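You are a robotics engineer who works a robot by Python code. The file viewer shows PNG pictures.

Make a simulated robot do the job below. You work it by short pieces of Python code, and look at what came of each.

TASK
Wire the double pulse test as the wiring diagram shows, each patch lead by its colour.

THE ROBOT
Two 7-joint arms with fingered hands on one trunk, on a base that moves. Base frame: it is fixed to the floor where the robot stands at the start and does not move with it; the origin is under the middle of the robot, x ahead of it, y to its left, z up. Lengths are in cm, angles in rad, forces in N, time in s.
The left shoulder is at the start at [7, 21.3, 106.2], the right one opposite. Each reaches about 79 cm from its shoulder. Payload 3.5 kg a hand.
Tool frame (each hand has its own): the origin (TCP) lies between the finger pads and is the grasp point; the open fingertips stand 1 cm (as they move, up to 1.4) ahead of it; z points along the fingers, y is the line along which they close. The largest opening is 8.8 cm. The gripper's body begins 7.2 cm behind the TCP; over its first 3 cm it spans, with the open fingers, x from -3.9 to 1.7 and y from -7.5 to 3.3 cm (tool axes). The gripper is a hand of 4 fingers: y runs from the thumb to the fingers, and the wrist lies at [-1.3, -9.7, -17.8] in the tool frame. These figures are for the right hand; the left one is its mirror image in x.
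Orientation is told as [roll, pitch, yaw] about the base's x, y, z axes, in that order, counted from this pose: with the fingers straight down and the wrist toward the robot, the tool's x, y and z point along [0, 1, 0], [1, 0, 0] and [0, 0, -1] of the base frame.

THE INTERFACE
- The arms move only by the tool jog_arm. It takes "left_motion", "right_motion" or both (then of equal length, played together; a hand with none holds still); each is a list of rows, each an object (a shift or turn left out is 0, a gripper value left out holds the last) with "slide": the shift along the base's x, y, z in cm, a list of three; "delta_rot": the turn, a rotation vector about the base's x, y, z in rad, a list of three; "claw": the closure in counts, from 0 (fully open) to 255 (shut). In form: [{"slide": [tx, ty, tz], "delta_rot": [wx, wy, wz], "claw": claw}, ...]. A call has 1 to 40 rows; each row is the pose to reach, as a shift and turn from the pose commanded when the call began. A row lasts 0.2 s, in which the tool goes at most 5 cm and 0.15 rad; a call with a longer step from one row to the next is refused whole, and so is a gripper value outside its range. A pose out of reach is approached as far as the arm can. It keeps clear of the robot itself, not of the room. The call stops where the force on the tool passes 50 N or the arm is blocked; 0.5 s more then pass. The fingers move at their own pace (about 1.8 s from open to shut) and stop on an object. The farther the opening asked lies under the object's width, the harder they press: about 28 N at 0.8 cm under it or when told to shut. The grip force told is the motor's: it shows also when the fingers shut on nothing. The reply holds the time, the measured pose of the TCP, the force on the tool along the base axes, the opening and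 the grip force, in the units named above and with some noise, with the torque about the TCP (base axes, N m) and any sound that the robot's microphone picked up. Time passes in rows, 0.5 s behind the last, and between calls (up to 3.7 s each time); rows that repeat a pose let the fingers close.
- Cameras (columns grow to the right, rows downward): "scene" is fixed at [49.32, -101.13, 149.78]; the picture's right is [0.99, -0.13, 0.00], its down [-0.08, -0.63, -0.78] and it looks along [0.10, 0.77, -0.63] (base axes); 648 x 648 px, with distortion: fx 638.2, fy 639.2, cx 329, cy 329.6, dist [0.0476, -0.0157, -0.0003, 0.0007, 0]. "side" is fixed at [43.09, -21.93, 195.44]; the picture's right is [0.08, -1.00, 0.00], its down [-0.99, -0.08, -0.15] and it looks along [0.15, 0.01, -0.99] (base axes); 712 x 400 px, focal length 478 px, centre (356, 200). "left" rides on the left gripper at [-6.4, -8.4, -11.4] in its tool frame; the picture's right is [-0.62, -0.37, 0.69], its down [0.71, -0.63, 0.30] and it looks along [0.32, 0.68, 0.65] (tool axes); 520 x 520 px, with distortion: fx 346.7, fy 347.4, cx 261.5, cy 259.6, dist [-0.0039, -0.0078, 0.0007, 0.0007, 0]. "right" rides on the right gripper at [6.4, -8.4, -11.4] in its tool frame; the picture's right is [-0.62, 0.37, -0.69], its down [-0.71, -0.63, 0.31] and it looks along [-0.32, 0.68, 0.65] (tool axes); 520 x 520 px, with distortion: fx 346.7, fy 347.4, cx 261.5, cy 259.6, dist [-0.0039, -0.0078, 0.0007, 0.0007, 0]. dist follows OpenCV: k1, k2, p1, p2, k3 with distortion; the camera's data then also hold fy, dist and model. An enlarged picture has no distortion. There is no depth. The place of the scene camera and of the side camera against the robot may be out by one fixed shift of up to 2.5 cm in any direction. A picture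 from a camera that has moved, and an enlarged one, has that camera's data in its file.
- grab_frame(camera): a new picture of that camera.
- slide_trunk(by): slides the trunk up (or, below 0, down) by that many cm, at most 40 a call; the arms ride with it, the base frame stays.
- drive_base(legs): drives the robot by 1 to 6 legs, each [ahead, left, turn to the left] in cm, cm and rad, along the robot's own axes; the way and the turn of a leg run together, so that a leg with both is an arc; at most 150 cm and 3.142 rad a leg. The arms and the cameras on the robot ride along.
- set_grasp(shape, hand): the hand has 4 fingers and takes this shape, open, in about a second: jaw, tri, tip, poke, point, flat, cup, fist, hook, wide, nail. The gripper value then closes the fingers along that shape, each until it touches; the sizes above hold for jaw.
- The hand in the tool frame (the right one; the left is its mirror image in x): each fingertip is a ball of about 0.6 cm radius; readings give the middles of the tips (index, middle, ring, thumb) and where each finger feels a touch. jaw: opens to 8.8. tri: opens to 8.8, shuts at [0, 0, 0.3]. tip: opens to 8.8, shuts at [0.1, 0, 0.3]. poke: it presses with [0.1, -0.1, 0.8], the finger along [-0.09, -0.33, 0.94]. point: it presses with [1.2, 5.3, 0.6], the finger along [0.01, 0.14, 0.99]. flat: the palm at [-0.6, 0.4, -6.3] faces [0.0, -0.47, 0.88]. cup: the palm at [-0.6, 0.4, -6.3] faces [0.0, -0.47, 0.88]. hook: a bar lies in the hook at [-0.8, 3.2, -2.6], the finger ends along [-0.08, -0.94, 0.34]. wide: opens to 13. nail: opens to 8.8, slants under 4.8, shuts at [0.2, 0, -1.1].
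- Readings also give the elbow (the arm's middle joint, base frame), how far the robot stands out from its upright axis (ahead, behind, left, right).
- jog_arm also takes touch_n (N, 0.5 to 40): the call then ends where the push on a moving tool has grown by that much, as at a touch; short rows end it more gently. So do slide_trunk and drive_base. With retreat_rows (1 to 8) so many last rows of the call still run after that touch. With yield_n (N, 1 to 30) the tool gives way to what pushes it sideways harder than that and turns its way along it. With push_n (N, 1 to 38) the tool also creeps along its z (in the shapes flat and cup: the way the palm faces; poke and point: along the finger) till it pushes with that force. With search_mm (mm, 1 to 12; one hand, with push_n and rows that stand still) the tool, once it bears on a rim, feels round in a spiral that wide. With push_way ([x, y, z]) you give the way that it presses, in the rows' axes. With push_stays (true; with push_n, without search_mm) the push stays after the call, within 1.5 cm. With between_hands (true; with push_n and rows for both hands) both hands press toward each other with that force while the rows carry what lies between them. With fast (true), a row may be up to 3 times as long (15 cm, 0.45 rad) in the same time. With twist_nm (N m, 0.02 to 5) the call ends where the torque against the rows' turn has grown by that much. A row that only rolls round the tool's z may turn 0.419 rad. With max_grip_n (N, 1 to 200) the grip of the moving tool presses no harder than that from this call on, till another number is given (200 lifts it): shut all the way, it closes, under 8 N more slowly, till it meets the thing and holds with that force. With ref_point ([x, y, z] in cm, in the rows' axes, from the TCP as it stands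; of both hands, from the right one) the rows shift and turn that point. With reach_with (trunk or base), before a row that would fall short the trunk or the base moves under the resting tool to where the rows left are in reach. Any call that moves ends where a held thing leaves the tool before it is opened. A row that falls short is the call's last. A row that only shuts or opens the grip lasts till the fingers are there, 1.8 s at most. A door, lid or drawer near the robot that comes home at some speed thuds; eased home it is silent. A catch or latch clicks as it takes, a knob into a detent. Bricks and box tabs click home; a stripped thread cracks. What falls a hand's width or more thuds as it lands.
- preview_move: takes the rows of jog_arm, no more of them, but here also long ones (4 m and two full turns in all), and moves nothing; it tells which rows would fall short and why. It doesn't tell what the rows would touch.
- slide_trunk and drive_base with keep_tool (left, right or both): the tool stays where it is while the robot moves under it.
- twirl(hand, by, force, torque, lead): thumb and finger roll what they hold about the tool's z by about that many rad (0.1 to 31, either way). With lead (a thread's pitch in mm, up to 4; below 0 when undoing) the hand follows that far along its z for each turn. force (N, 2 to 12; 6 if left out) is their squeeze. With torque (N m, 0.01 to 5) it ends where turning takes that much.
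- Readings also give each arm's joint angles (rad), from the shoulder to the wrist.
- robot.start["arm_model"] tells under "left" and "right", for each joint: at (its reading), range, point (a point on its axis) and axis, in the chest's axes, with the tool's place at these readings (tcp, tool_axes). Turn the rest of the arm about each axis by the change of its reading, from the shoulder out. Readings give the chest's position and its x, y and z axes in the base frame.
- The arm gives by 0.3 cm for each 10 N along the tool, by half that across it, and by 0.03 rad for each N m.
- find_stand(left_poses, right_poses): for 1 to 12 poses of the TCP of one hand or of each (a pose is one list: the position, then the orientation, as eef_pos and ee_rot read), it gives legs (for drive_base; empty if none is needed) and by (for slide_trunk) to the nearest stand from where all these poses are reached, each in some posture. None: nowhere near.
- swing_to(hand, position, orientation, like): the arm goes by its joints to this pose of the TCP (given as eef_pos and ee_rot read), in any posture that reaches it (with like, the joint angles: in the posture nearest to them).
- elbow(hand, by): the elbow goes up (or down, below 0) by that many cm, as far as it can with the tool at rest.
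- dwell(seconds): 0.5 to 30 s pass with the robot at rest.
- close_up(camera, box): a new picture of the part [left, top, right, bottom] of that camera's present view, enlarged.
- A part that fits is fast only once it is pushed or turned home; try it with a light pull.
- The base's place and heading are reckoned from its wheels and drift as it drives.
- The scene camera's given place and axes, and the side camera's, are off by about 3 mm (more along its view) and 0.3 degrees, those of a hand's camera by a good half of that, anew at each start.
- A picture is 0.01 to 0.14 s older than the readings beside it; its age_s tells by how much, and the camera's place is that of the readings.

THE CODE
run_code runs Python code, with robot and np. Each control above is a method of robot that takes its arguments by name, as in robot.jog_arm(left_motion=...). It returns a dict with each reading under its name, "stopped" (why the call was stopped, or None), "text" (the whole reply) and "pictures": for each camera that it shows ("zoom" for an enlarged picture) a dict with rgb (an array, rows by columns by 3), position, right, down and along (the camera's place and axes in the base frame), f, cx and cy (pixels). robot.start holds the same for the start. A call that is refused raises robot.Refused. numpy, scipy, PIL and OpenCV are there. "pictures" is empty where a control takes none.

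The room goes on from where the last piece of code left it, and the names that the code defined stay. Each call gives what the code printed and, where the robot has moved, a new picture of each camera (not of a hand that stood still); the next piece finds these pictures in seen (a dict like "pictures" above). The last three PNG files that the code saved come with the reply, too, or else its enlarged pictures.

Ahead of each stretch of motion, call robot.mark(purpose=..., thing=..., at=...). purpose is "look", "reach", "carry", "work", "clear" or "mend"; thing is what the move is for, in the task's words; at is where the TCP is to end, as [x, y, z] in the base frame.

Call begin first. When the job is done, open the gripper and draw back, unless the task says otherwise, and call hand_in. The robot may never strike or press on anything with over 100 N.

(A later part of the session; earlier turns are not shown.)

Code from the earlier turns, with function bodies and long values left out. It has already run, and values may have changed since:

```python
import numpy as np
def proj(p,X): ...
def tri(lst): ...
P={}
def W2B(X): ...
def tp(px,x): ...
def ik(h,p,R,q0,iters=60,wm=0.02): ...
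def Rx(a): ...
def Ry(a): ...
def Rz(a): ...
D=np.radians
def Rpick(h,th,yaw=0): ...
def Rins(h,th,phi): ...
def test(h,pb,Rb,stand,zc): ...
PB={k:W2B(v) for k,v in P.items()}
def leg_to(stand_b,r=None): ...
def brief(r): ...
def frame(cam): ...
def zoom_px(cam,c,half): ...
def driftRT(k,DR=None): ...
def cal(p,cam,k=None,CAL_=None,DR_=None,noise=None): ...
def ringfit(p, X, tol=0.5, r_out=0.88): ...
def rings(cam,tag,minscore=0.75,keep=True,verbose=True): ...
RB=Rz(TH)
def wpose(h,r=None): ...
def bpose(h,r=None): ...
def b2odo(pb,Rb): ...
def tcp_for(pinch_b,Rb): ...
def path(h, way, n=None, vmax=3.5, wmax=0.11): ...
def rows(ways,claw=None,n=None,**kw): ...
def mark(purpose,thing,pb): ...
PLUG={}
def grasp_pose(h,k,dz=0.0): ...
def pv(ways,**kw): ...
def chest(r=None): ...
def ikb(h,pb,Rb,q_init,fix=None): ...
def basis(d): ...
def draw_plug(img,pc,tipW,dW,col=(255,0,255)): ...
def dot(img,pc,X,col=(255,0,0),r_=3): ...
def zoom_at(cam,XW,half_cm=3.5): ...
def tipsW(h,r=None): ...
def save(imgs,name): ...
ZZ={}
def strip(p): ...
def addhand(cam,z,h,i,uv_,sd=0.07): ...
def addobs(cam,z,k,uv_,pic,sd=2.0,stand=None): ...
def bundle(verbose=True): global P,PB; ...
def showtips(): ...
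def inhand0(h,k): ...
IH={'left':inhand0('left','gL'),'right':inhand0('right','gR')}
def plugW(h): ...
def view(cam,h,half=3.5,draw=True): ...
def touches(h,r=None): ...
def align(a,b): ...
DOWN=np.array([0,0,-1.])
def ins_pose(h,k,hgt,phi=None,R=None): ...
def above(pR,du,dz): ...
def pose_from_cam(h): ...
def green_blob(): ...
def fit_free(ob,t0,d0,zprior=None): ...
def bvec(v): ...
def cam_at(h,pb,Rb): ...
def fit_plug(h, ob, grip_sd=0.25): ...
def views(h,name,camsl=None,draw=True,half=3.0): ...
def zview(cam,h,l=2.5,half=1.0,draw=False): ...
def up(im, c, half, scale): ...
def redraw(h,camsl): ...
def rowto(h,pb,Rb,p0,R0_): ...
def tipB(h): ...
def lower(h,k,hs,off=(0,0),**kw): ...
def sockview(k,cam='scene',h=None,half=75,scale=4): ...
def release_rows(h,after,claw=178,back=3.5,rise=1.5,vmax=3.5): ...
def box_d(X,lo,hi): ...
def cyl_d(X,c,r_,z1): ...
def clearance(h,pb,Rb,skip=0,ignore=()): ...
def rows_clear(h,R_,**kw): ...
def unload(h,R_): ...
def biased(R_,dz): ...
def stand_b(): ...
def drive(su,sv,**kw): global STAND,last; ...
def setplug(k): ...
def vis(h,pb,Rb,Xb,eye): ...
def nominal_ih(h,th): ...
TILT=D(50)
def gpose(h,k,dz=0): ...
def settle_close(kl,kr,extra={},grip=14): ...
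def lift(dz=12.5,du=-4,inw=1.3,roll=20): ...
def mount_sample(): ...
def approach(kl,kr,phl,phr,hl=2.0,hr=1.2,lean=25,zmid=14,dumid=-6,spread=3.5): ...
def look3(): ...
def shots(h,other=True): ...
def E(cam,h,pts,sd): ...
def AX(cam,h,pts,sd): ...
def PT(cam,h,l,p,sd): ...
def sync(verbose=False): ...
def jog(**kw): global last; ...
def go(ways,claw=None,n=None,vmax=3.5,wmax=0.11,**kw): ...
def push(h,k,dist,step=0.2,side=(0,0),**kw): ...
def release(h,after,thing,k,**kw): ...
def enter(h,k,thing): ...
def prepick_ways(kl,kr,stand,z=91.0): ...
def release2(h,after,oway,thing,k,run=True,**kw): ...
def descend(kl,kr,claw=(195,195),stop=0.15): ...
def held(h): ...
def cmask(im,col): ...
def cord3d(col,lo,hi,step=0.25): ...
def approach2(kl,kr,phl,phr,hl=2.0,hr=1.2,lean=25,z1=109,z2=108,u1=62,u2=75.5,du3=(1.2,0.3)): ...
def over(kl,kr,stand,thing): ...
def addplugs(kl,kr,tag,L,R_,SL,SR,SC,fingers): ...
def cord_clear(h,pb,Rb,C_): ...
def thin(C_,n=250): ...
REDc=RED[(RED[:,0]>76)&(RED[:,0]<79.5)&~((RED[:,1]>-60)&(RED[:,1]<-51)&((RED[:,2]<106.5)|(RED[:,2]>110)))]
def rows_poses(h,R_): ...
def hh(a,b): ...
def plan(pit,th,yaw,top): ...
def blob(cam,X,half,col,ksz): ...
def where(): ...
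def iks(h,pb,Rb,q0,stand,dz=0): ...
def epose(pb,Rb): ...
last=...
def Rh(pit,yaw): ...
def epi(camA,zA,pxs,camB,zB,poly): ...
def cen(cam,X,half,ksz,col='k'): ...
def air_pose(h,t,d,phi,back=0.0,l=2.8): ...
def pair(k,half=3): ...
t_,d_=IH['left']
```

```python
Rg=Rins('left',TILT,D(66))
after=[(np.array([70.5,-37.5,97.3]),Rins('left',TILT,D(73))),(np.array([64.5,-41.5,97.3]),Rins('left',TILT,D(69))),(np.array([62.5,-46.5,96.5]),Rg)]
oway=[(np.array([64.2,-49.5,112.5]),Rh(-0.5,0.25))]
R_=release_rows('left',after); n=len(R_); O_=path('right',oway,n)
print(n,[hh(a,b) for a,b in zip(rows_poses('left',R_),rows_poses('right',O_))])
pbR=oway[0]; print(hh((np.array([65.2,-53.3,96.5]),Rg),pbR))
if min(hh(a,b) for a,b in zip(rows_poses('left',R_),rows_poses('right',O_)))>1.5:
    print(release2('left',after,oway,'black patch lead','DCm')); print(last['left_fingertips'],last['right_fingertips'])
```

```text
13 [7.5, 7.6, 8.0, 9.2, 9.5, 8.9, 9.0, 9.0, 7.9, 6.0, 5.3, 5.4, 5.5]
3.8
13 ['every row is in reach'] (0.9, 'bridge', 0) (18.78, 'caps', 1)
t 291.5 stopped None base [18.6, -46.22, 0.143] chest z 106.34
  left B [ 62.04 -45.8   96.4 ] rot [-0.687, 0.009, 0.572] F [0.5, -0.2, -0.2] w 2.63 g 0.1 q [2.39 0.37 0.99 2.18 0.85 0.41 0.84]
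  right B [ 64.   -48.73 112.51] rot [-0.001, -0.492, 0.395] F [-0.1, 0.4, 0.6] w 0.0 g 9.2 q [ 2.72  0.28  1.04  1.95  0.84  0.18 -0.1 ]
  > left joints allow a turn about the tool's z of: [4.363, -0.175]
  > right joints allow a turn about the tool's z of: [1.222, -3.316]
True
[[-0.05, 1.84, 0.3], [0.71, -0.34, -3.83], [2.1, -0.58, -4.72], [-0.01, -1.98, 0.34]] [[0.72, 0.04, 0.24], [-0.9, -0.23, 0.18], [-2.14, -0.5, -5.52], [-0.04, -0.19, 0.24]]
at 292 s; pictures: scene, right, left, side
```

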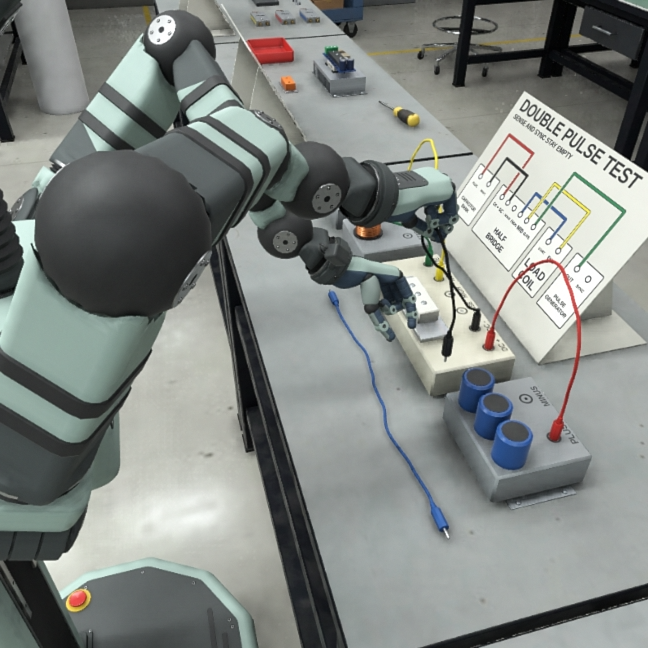

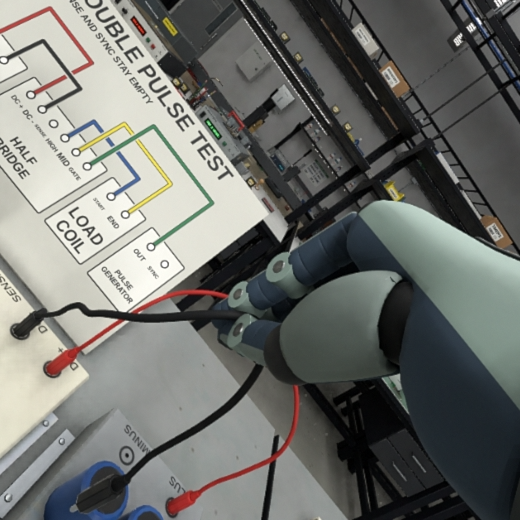

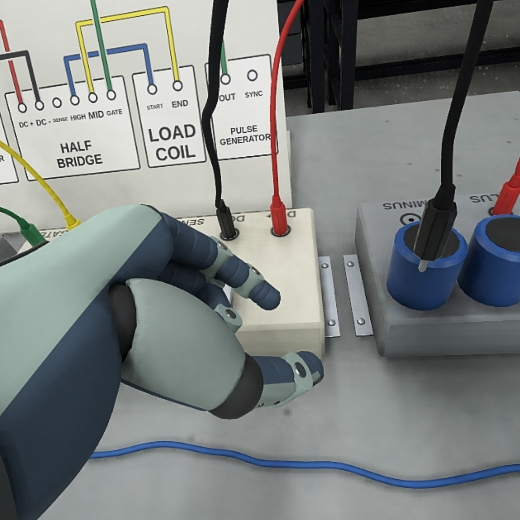

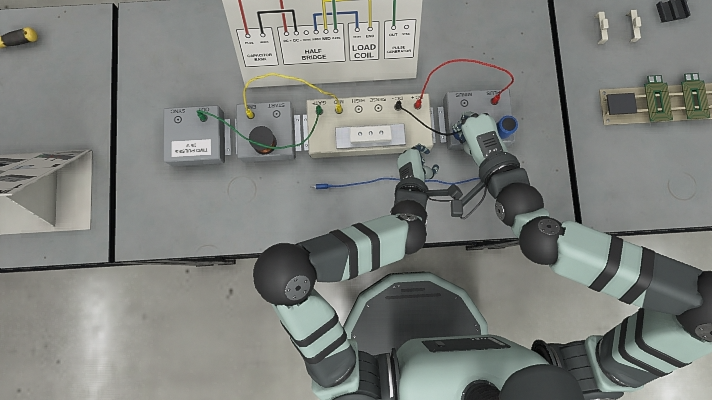

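```python
Xb=tri([(cal(seen['scene'],'scene'),(447,346)),(cal(seen['left'],'left'),(434,230)),(cal(seen['right'],'right'),(95,495))]); print(np.round(W2B(Xb),2))
for i in range(4): print(np.round(cen('scene',Xb,5,27)[1],1))
ZZ['c']=zoom_at('scene',Xb,3); ZZ['r']=zoom_at('right',Xb,4); ZZ['l']=zoom_at('left',Xb,4)
save([ZZ['l']['rgb']],'z1.png'); save([ZZ['r']['rgb']],'z2.png'); save([ZZ['c']['rgb']],'z3.png')
```

```text
[ 65.85 -53.39  98.15]
[327.9 316. ]
[328.2 315.6]
[327.9 316. ]
[327.9 315.9]
at 292 s; pictures: z1.png, z2.png, z3.png
```

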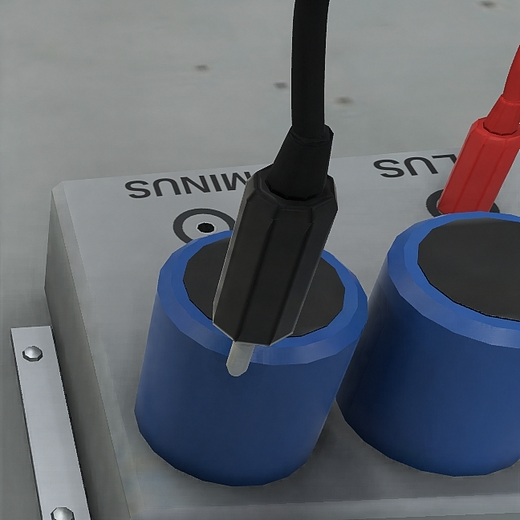

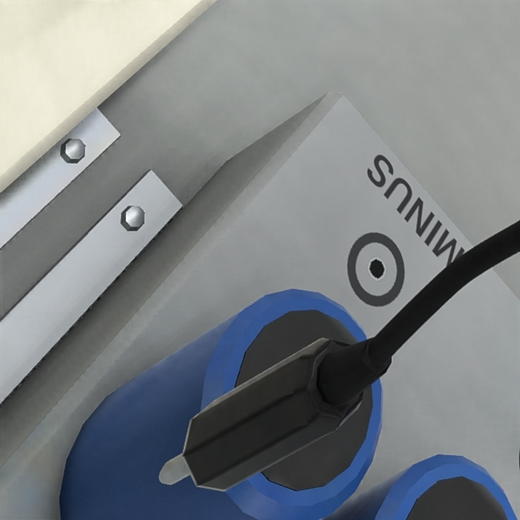

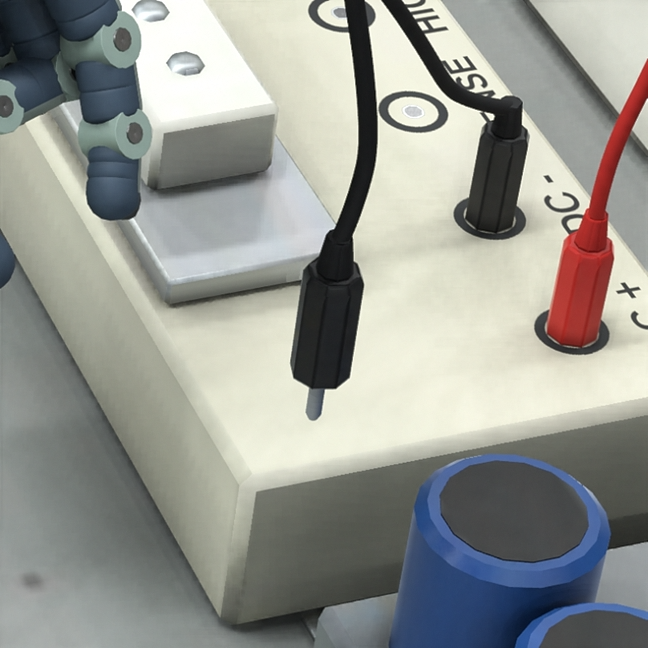

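```python
t,d=fit_free([('left',ZZ['l'],0.17,(238,366),2),('left',ZZ['l'],5.0,(310,134),3),('right',ZZ['r'],0.17,(169,473),2),('right',ZZ['r'],5.0,(376,357),3),('scene',ZZ['c'],0.17,(313.5,413),2),('scene',ZZ['c'],5.0,(340,236),2.5)],np.array([65.8,-53.4,95.]),DOWN)
PLUG['kA']=(t,d)
a=air_pose('left',t,d,66,-0.03); b=air_pose('left',t,d,66,3.5)
m=rows({'left':[b,a]},dict(left=176),n=6); PL=rows_poses('left',m['left_motion']); print([hh(q,bpose('right')) for q in PL],min(rows_clear('left',m['left_motion'])))
txt=robot.preview_move(**m)['text'].split('\n')[0]; print(txt)
def pair():
    Xc=RB@(t-2.8*d); ims=[]
    for cam,kk,hf in (('left','l',3),('right','r',2.5),('scene','c',3)):
        ZZ[kk]=zoom_at(cam,Xc,hf); im=ZZ[kk]['rgb'].copy()
        for X in tipsW('left')[[0,3]]: dot(im,cal(ZZ[kk],cam),X)
        dot(im,cal(ZZ[kk],cam),RB@(t-0.17*d)); dot(im,cal(ZZ[kk],cam),RB@(t-5*d)); ims.append(im)
    for i,im in enumerate(ims): save([im],f'z{i+1}.png')
if 'short' not in txt and min(hh(q,bpose('right')) for q in PL)>1.5:
    mark('reach','black patch lead',a[0]); jog(**m); print(last['left_fingertips']); print(np.round([W2B(X) for X in tipsW('left')[[0,3]]],2),np.round(t-2.8*d,2)); pair()
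```

```text
tip [ 65.94 -53.43  95.52] d [ 0.007  0.009 -1.   ] sd [0.03 0.02 0.03 0.01 0.01] res [ 0.1 -1.3  0.1 -1.  -1.   1.2 -1.9  0.5  1.  -1.4  1.1  0.6  0.  -0. ]
[5.0, 3.8, 2.7, 2.3, 2.2, 2.2] (4.54, 'caps', 0)
left hand would fall short: row 3, 4, 5, 6 (row 3: the arm would meet the other arm; short by 0.3 cm and 0.0 rad; the last pose is in reach with the trunk moved by 5.0 cm; with reach_with the robot looks for a place from which the rows are in reach)
at 292 s; pictures: scene, side
```

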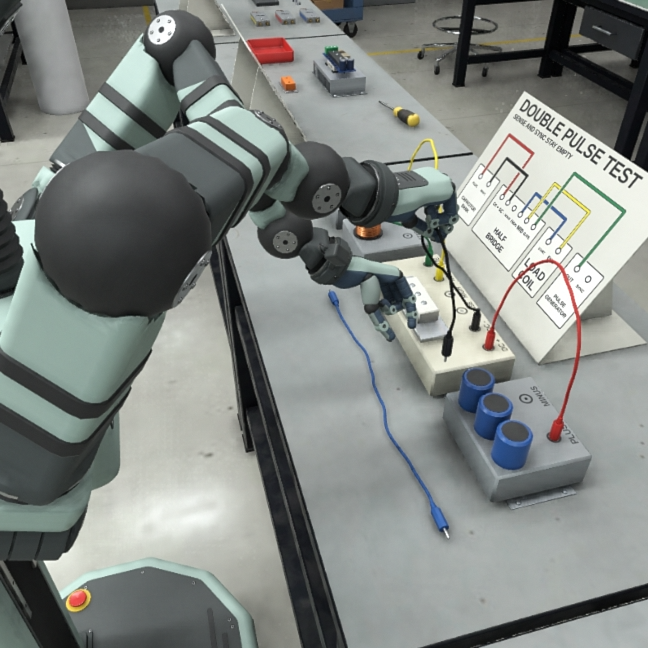

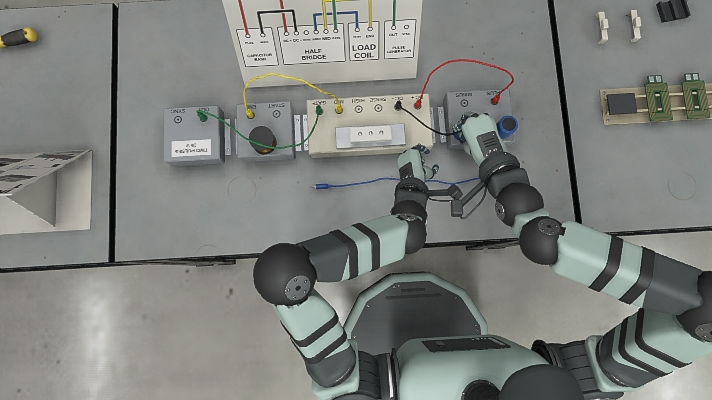

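```python
for ph in (74,80,86,92):
    a=air_pose('left',t,d,ph,-0.03); b=air_pose('left',t,d,ph,3.5)
    m=rows({'left':[b,a]},dict(left=176),n=7); PL=rows_poses('left',m['left_motion'])
    print(ph,min(hh(q,bpose('right')) for q in PL),robot.preview_move(**m)['text'].split('\n')[0])
```

```text
74 2.2 every row is in reach
80 1.9 every row is in reach
86 1.5 every row is in reach
92 1.3 every row is in reach
at 292 s; pictures: scene, side
```

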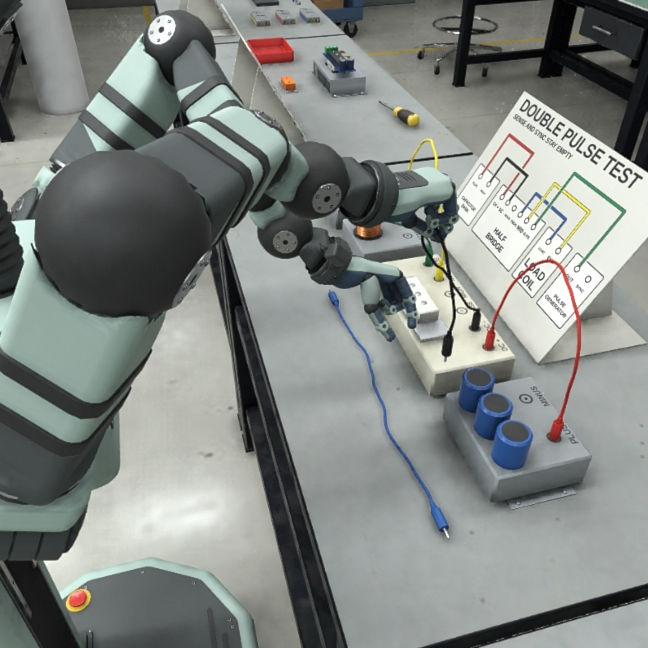

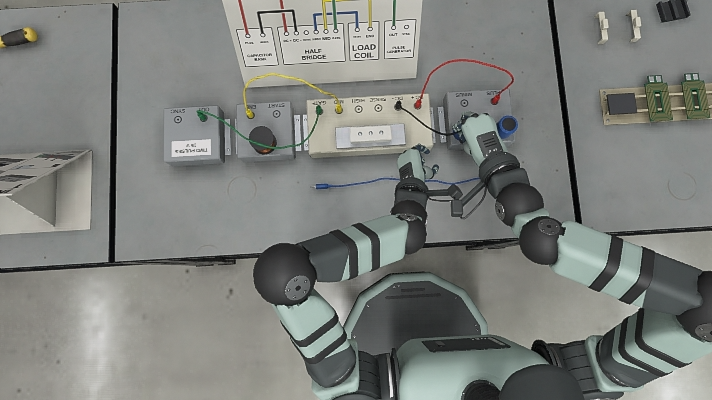

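```python
a=air_pose('left',t,d,76,-0.03); b=air_pose('left',t,d,76,3.5)
m=rows({'left':[b,a]},dict(left=176),n=7)
mark('reach','black patch lead',a[0]); jog(**m); print(last['left_fingertips']); print(np.round([W2B(X) for X in tipsW('left')[[0,3]]],2),np.round(t-2.8*d,2)); pair()
```

```text
t 294.1 stopped None base [18.6, -46.22, 0.143] chest z 106.34
  left B [ 65.53 -52.75  98.48] rot [-0.694, -0.006, 0.396] F [0.0, 0.7, -0.4] w 2.63 g 0.2 q [2.31 0.27 1.03 1.9  0.69 0.28 0.57]
  right B [ 64.03 -48.73 112.55] rot [-0.001, -0.492, 0.395] F [0.8, -0.6, -0.8] w 0.0 g 9.5 q [ 2.72  0.29  1.04  1.95  0.84  0.18 -0.1 ]
  > left joints allow a turn about the tool's z of: [3.84, 0.0]
[[-0.05, 1.84, 0.3], [0.71, -0.34, -3.83], [2.1, -0.58, -4.72], [-0.01, -1.98, 0.34]]
[[ 67.68 -53.31  98.35]
 [ 63.97 -54.22  98.28]] [ 65.92 -53.46  98.32]
at 294 s; pictures: scene, left, side, z1.png, z2.png, z3.png
```

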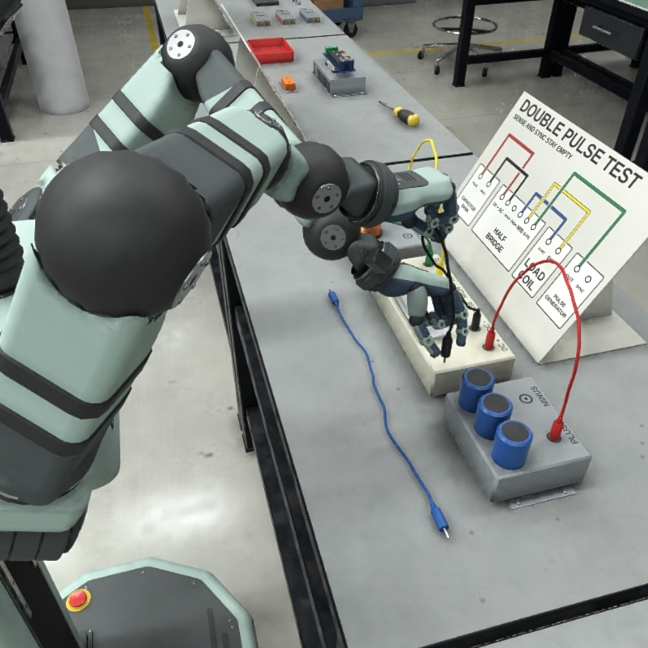

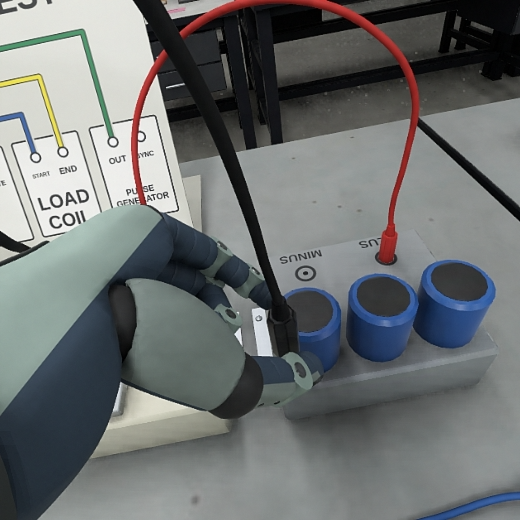

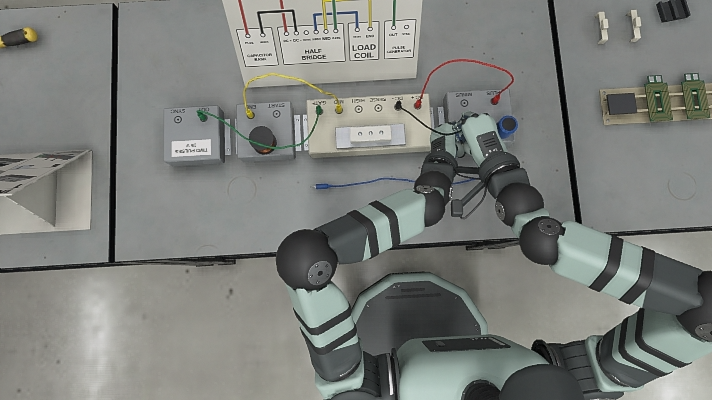

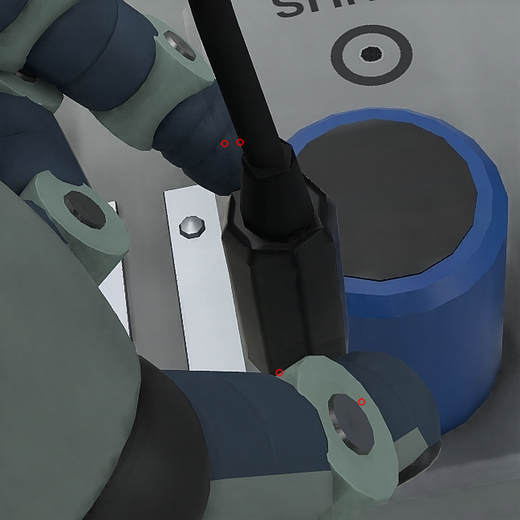

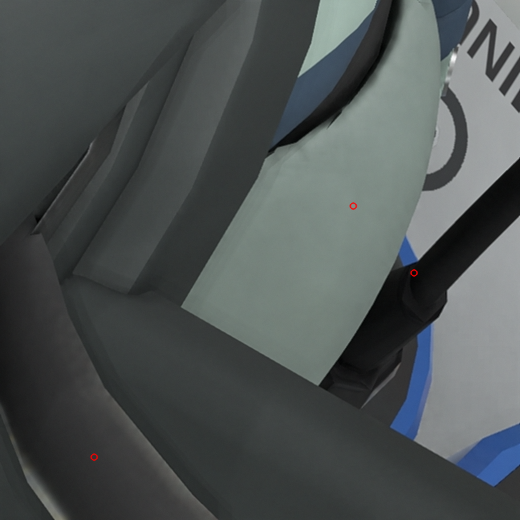

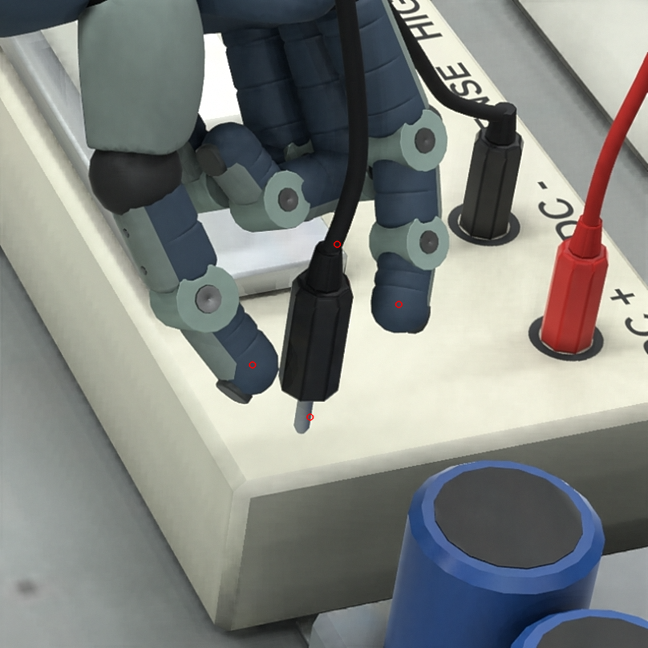

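```python
t,d=fit_free([('left',ZZ['l'],5.0,(266,153),5),('left',ZZ['l'],4.0,(279,212),5),('right',ZZ['r'],5.0,(423,290),5),('scene',ZZ['c'],0.17,(302,426),2),('scene',ZZ['c'],5.0,(329,247),2)],t,d)
PLUG['kA']=(t,d); pb,Rb=bpose('left'); mid=pb+Rb@np.array([-0.03,-0.07,0.3]); e=t-2.9*d-mid; print(np.round(e,2),np.round(Rb.T@e,2))
hd=Rb[:,2].copy(); hd[2]=0; hd/=np.linalg.norm(hd)
s_=bvec(e+0.06*hd)
jog(left_motion=[dict(slide=s_),dict(slide=s_),dict(slide=s_,claw=255),dict(slide=s_,claw=255),dict(slide=s_,claw=255)],max_grip_n=9)
print(last['left_fingertips']); IH['left']=inhand0('left','kA'); print(IH['left']); shots('left',other=False)
```

```text
tip [ 65.57 -53.82  95.64] d [-0.018 -0.032 -0.999] sd [0.06 0.08 0.05 0.01 0.02] res [-1.2 -0.8 -1.3 -0.9 -0.3  2.4 -0.1  0.3  0.7 -0.2 -0.   0.1]
[-0.2   0.02  0.21] [-0.08 -0.19 -0.2 ]
t 296.3 stopped None base [18.6, -46.22, 0.143] chest z 106.34
  left B [ 65.41 -52.56  98.62] rot [-0.694, -0.006, 0.396] F [0.1, 0.1, 0.4] w 0.89 g 8.8 q [2.32 0.27 1.03 1.91 0.7  0.28 0.57]
  right B [ 64.03 -48.74 112.55] rot [-0.001, -0.492, 0.395] F [0.4, 0.7, 0.4] w 0.0 g 9.9 q [ 2.72  0.29  1.04  1.95  0.84  0.18 -0.1 ]
  > left_mean force: [-0.04, 0.07, -0.12]
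  > left_touch: [[-0.15, 0.67, 0.27], -, -, [-0.01, -0.44, 0.23]]
  > right_mean force: [0.17, -0.01, -0.35]
  > left joints allow a turn about the tool's z of: [3.84, 0.0]
[[-0.09, 1.0, 0.34], [0.68, -0.28, -4.67], [2.07, -0.59, -5.19], [0.02, -1.0, 0.17]]
(array([ 1.65658883, -0.32602735,  2.69888371]), array([ 0.61931054, -0.02958627,  0.7845885 ]))
at 296 s; pictures: scene, left, side, z1.png, z2.png, z3.png
```

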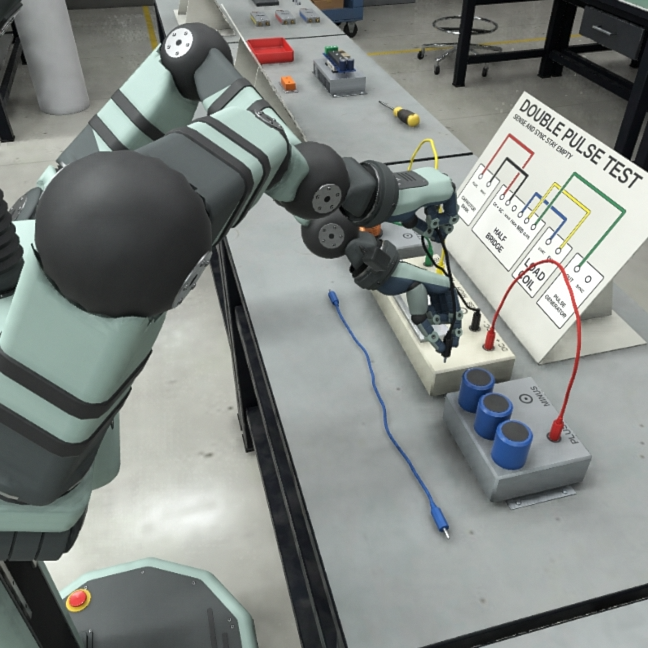

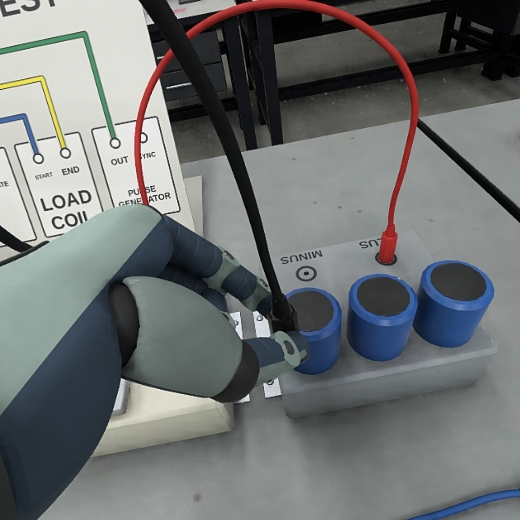

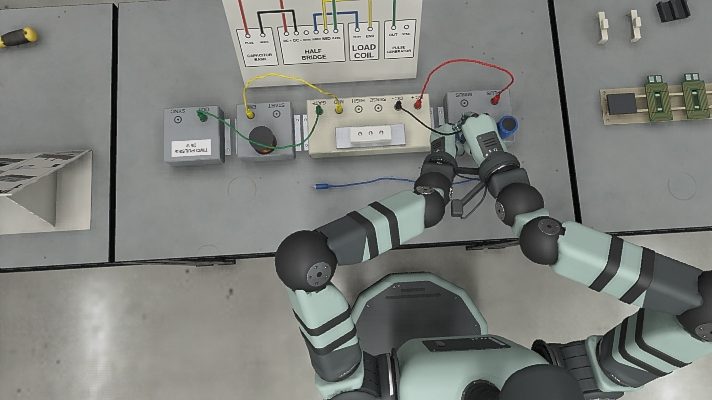

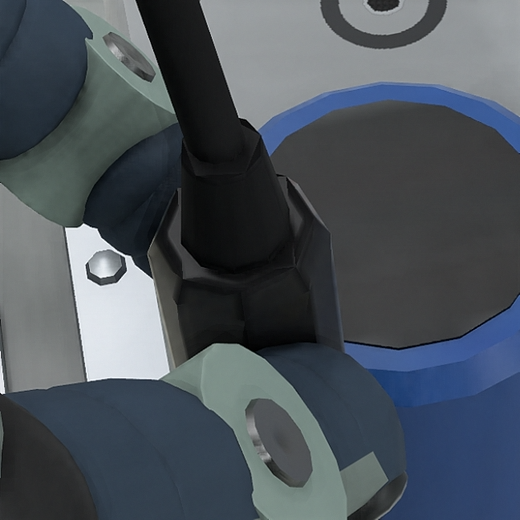

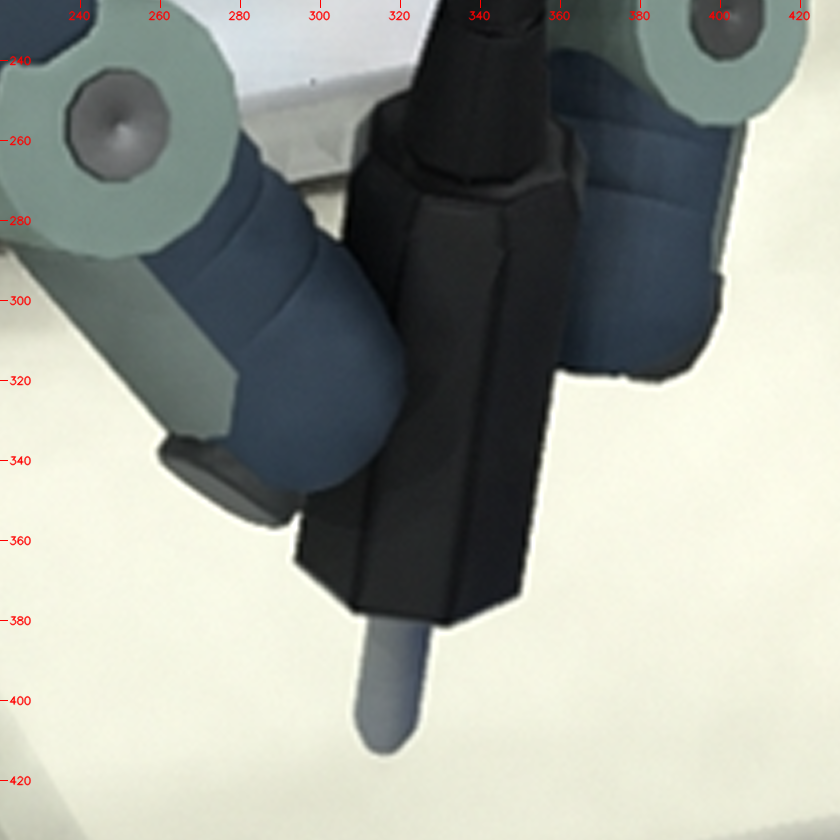

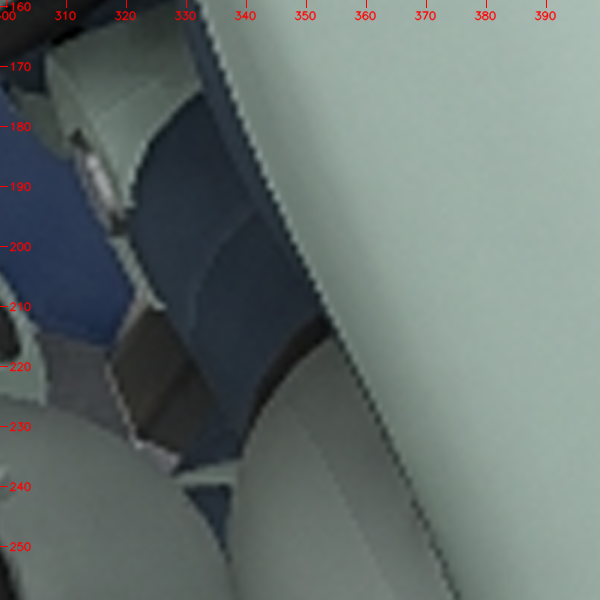

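```python
fit_plug('left',PT('left','left',5.0,(221,146),10)+E('left','left',[(163,320),(340,320)],10)+PT('scene','left',0.17,(316.5,406.5),1.2)+AX('scene','left',[(320,382)],1)+E('scene','left',[(306,280),(363.5,290)],1.2))
p,R=ins_pose('left','MINUS',1.2,72); pl,Rl=bpose('left'); pr,Rr=bpose('right')
wl=[(np.array([70.5,-55,99.3]),R),(p+[-0.7,0,3.2],R),(p,R)]
wr=[(pr+[-2.2,-1.2,4.5],Rr),(np.array([57,-60,119.]),Rh(-0.35,0.1)),(np.array([55,-71,111.]),Rh(-0.1,0)),(np.array([55.5,-74,100.]),Rpick('right',D(20)))]
RR=[dict(slide=[0,0,0],claw=170)]*3+[dict(x,claw=170) for x in path('right',wr,16)]
RL=[dict(slide=[0,0,0],claw=255)]*7+[dict(x,claw=255) for x in path('left',wl,12)]
m=dict(left_motion=RL,right_motion=RR); txt=[l for l in robot.preview_move(**m)['text'].split('\n') if 'fingertips' not in l]; print(txt)
PL,PR=rows_poses('left',RL),rows_poses('right',RR); print([hh(a,b) for a,b in zip(PL,PR)])
print(min(rows_clear('left',RL)),min(cord_clear('left',*q,thin(REDc))[0] for q in PL),min(rows_clear('right',RR)),clearance('left',*ins_pose('left','MINUS',-1.6,72),skip=2))
print([round(float((a[0]+a[1]@IH['left'][0])[2]),1) for a in PL])
if not any('short' in l for l in txt) and min(hh(a,b) for a,b in zip(PL,PR))>1.5:
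    mark('carry','black patch lead',p); jog(**m,max_grip_n=9.5); print(last['left_fingertips']); shots('left',other=False)
```

```text
left tip [ 1.76 -0.18  2.7 ] d [ 0.614 -0.03   0.789] l 3.04 sd [0.11 0.07 0.03 0.02 0.01] res [-0.5  0.5  0.2 -0.1 -0.2 -0.2 -0.1 -0.9 -1.2 -0.4 -0.6  0.3  0.2  0.
 -0. ]
   tipB [ 65.7  -53.71  95.58] dB [-0.016 -0.038 -0.999]
['every row is in reach']
[2.5, 2.5, 2.5, 2.6, 3.1, 3.6, 3.5, 3.1, 4.4, 6.2, 7.6, 9.8, 12.0, 13.3, 13.8, 13.7, 13.4, 13.2, 13.1]
(2.39, 'caps', 6) 2.73 (14.56, 'caps', 3) (0.89, 'caps', 7)
[95.6, 95.6, 95.6, 95.6, 95.6, 95.6, 95.6, 95.7, 95.8, 96.0, 96.1, 96.0, 95.6, 94.9, 94.0, 92.9, 91.5, 90.6, 90.2]
t 302.1 stopped None base [18.6, -46.22, 0.143] chest z 106.42
  left B [ 76.67 -55.67  93.4 ] rot [-0.655, -0.033, 0.467] F [-0.6, 0.3, 0.1] w 0.85 g 9.6 q [2.06 0.01 0.93 1.34 0.6  0.19 0.4 ]
  right B [ 55.41 -73.18  99.91] rot [-0.347, -0.003, 0.155] F [0.5, 0.6, 0.8] w 2.82 g 0.0 q [ 2.75  0.63  0.84  2.3   1.27 -0.03 -0.27]
  > left_touch: [[-0.1, 0.69, 0.35], -, -, [-0.13, -0.54, 0.19]]
  > left joints allow a turn about the tool's z of: [1.92, -0.698]
  > right joints allow a turn about the tool's z of: [1.571, -3.142]
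[[-0.09, 1.0, 0.34], [0.78, -0.21, -4.87], [2.17, -0.33, -5.62], [-0.14, -0.98, 0.17]]
at 303 s; pictures: scene, right, left, side, z1.png, z2.png, z3.png
```

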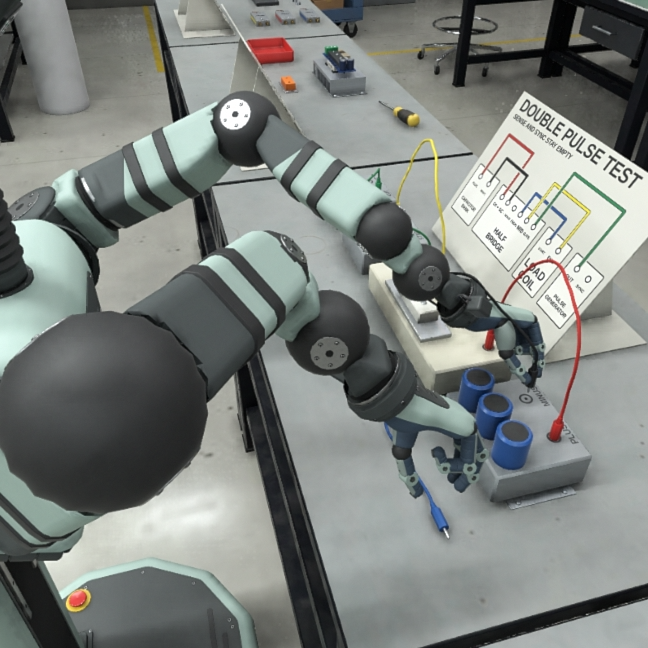

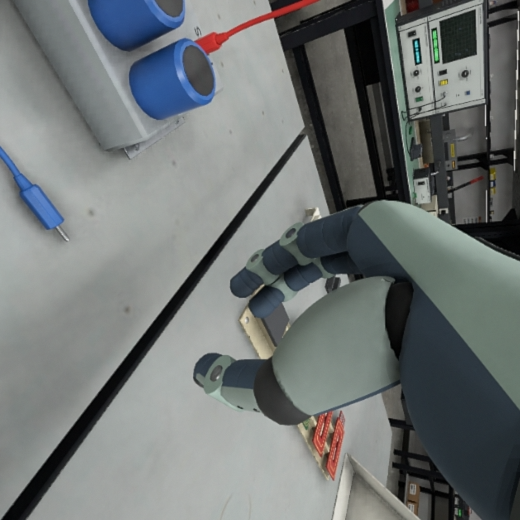

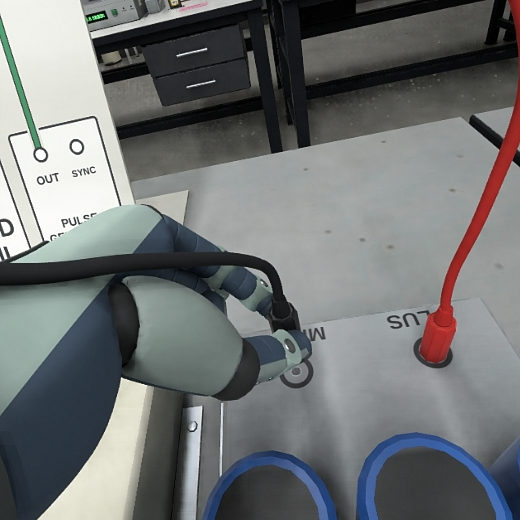

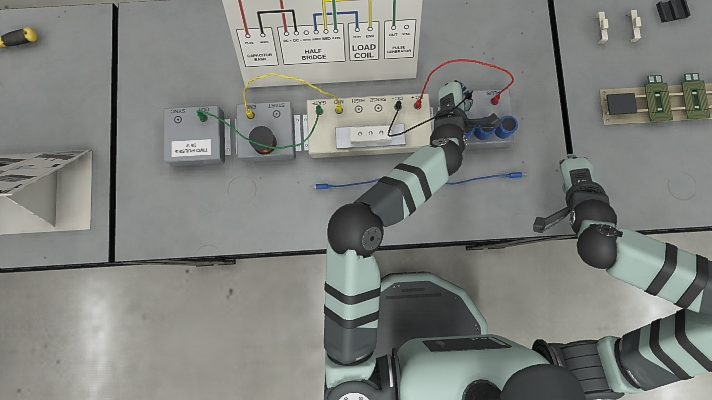

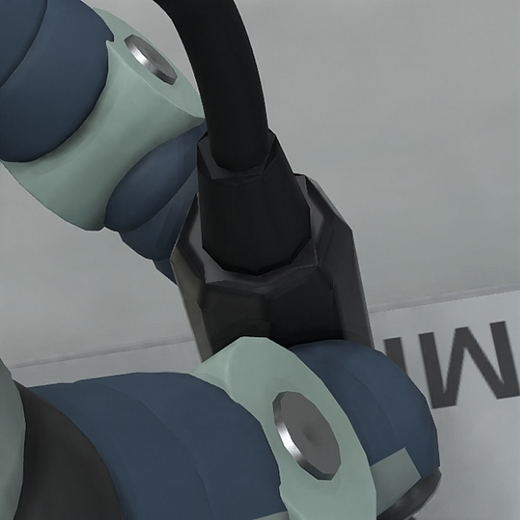

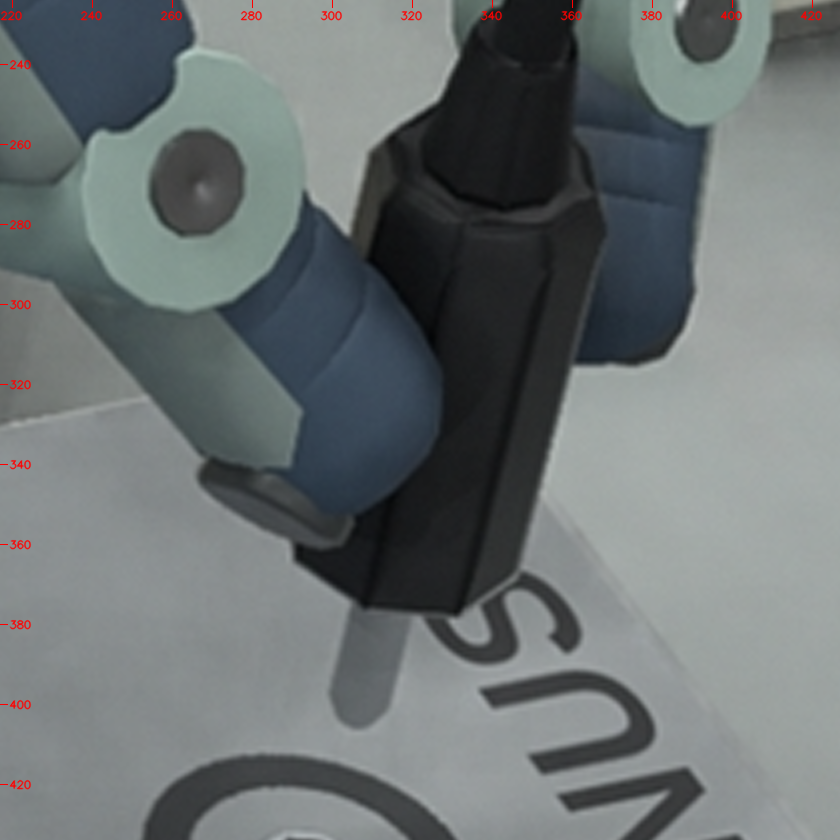

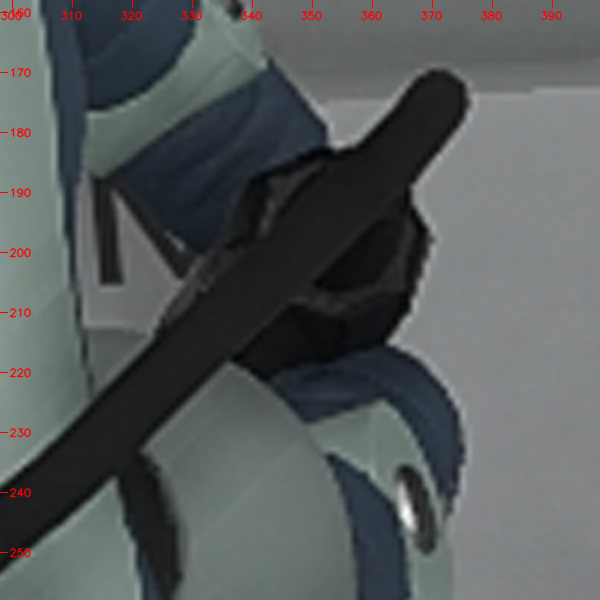

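```python
fit_plug('left',PT('left','left',5.0,(238,152),10)+E('left','left',[(192,325),(365,315)],10)+PT('scene','left',0.17,(307,398.5),1.2)+AX('scene','left',[(311.5,378)],1)+E('scene','left',[(304.5,280),(366.5,290)],1.2)+PT('scene','left',5.0,(349,232),2)+PT('side','left',4.0,(349.5,193),1.5))
t_,d_=IH['left']
if abs((t_-np.array([-0.11,0,0.26]))@d_-3.0)<0.3:
    enter('left','MINUS','black patch lead'); print(last['left_fingertips'])
    save(sockview('MINUS','scene','left'),'z2.png')
```

```text
left tip [ 1.72 -0.11  2.72] d [ 0.591 -0.046  0.806] l 3.08 sd [0.06 0.05 0.03 0.01 0.01] res [-2.3 -0.8 -1.2  1.2 -0.4 -0.1 -0.5  0.9 -0.   0.2  0.5  1.9  2.1  0.1
  0.1 -0.1 -0.   0.1  0. ]
   tipB [ 76.97 -56.78  90.26] dB [-0.004 -0.026 -1.   ]
clear at the end (0.74, 'caps', 7)
t 304.5 stopped None base [18.6, -46.22, 0.143] chest z 106.43
  left B [ 76.65 -55.63  91.84] rot [-0.637, -0.047, 0.469] F [-0.4, 1.3, 1.3] w 0.85 g 9.1 q [ 2.04 -0.01  0.92  1.33  0.6   0.21  0.4 ]
  right B [ 55.43 -73.15  99.95] rot [-0.347, -0.005, 0.155] F [0.0, 0.6, -0.5] w 2.82 g 0.0 q [ 2.75  0.63  0.84  2.29  1.27 -0.03 -0.27]
  > left_touch: [[-0.05, 0.71, 0.25], -, -, [-0.04, -0.6, 0.21]]
  > left joints allow a turn about the tool's z of: [1.92, -0.698]
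tip - socket [ 0.04 -0.1  -0.49] d [ 0.001 -0.005 -1.   ] [-0.09, 1.0, 0.34] [-0.14, -0.98, 0.17]
[[-0.09, 1.0, 0.34], [0.78, -0.21, -4.87], [2.17, -0.33, -5.62], [-0.14, -0.98, 0.17]]
at 304 s; pictures: scene, left, side, z2.png
```

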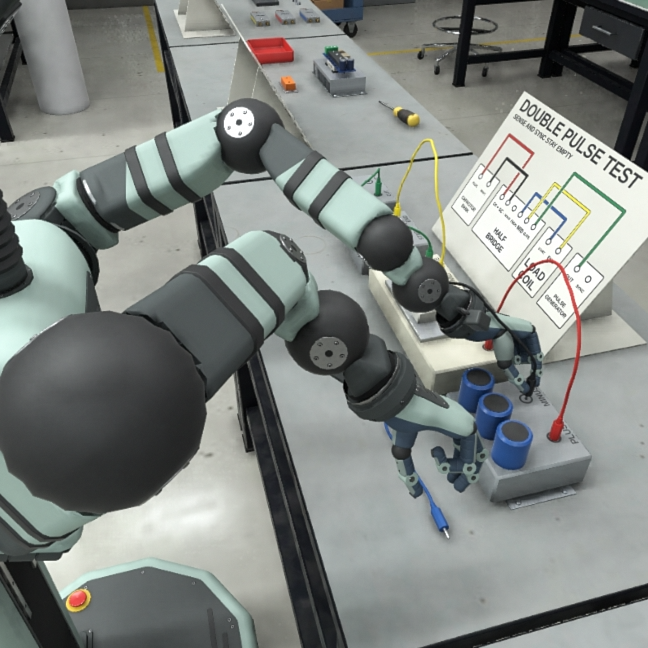

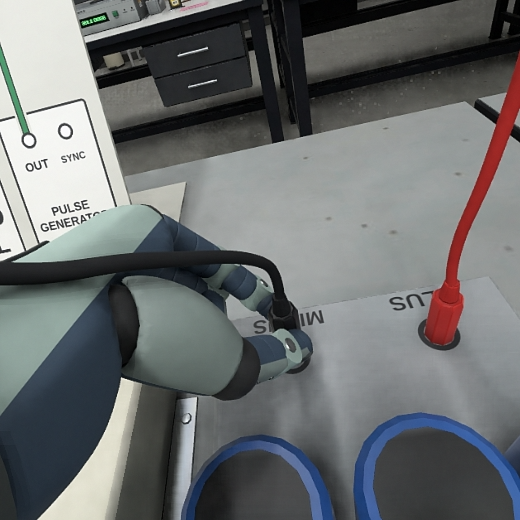

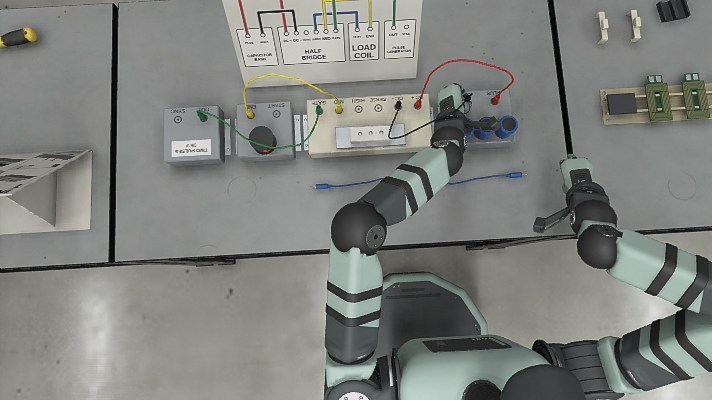

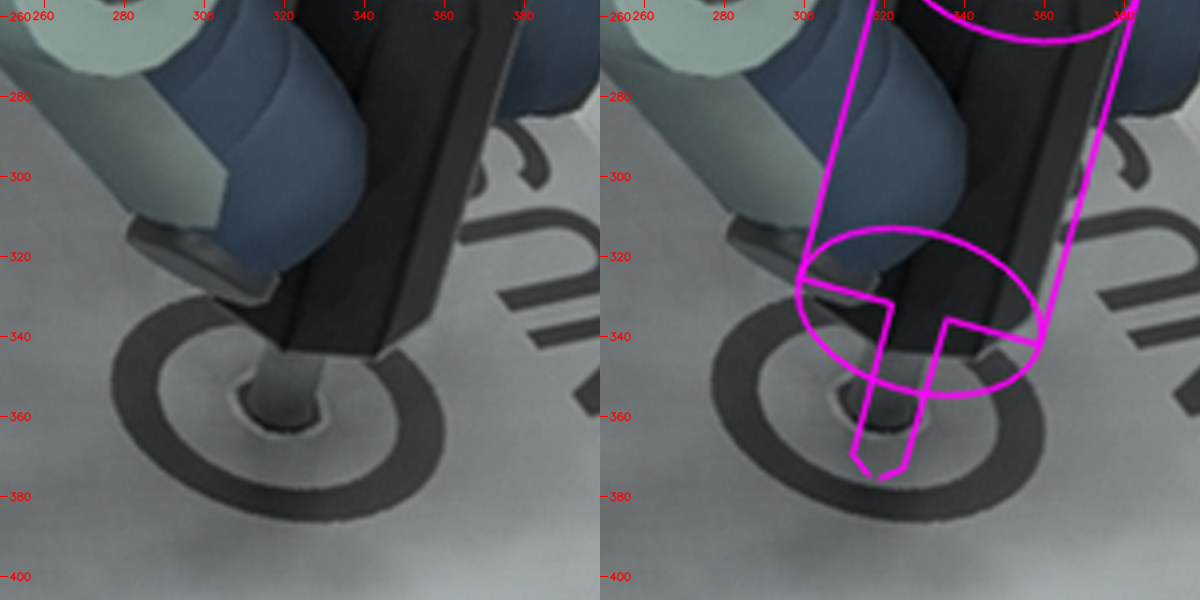

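```python
push('left','MINUS',1.85,step=0.21,touch_n=14,max_grip_n=17); print('snap' in last['text'])
save(sockview('MINUS','scene','left'),'z2.png'); save([zoom_px('side',(432,115),62)['rgb']],'z1.png'); save([zoom_px('scene',(480,330),80)['rgb']],'z3.png')
```

```text
t 306.6 stopped None base [18.59, -46.22, 0.143] chest z 106.41
  left B [ 76.74 -55.67  90.57] rot [-0.646, -0.049, 0.468] F [-1.6, 1.6, 12.3] w 0.87 g 16.4 q [ 2.01 -0.01  0.9   1.33  0.57  0.24  0.4 ]
  right B [ 55.4  -73.13  99.95] rot [-0.347, -0.005, 0.155] F [-0.7, -0.4, 1.0] w 2.82 g 0.1 q [ 2.75  0.63  0.84  2.29  1.27 -0.03 -0.28]
  > left_touch: [[-0.04, 0.75, 0.29], -, -, [-0.21, -0.49, 0.14]]
  > left joints allow a turn about the tool's z of: [1.745, -0.698]
  > heard: snap
tip - socket [ 0.15  0.09 -1.66] d [ 0.008 -0.012 -1.   ] [-0.13, 0.96, 0.29] [-0.32, -0.9, 0.17] sag 0.67
True
at 307 s; pictures: scene, left, side, z2.png, z1.png, z3.png
```

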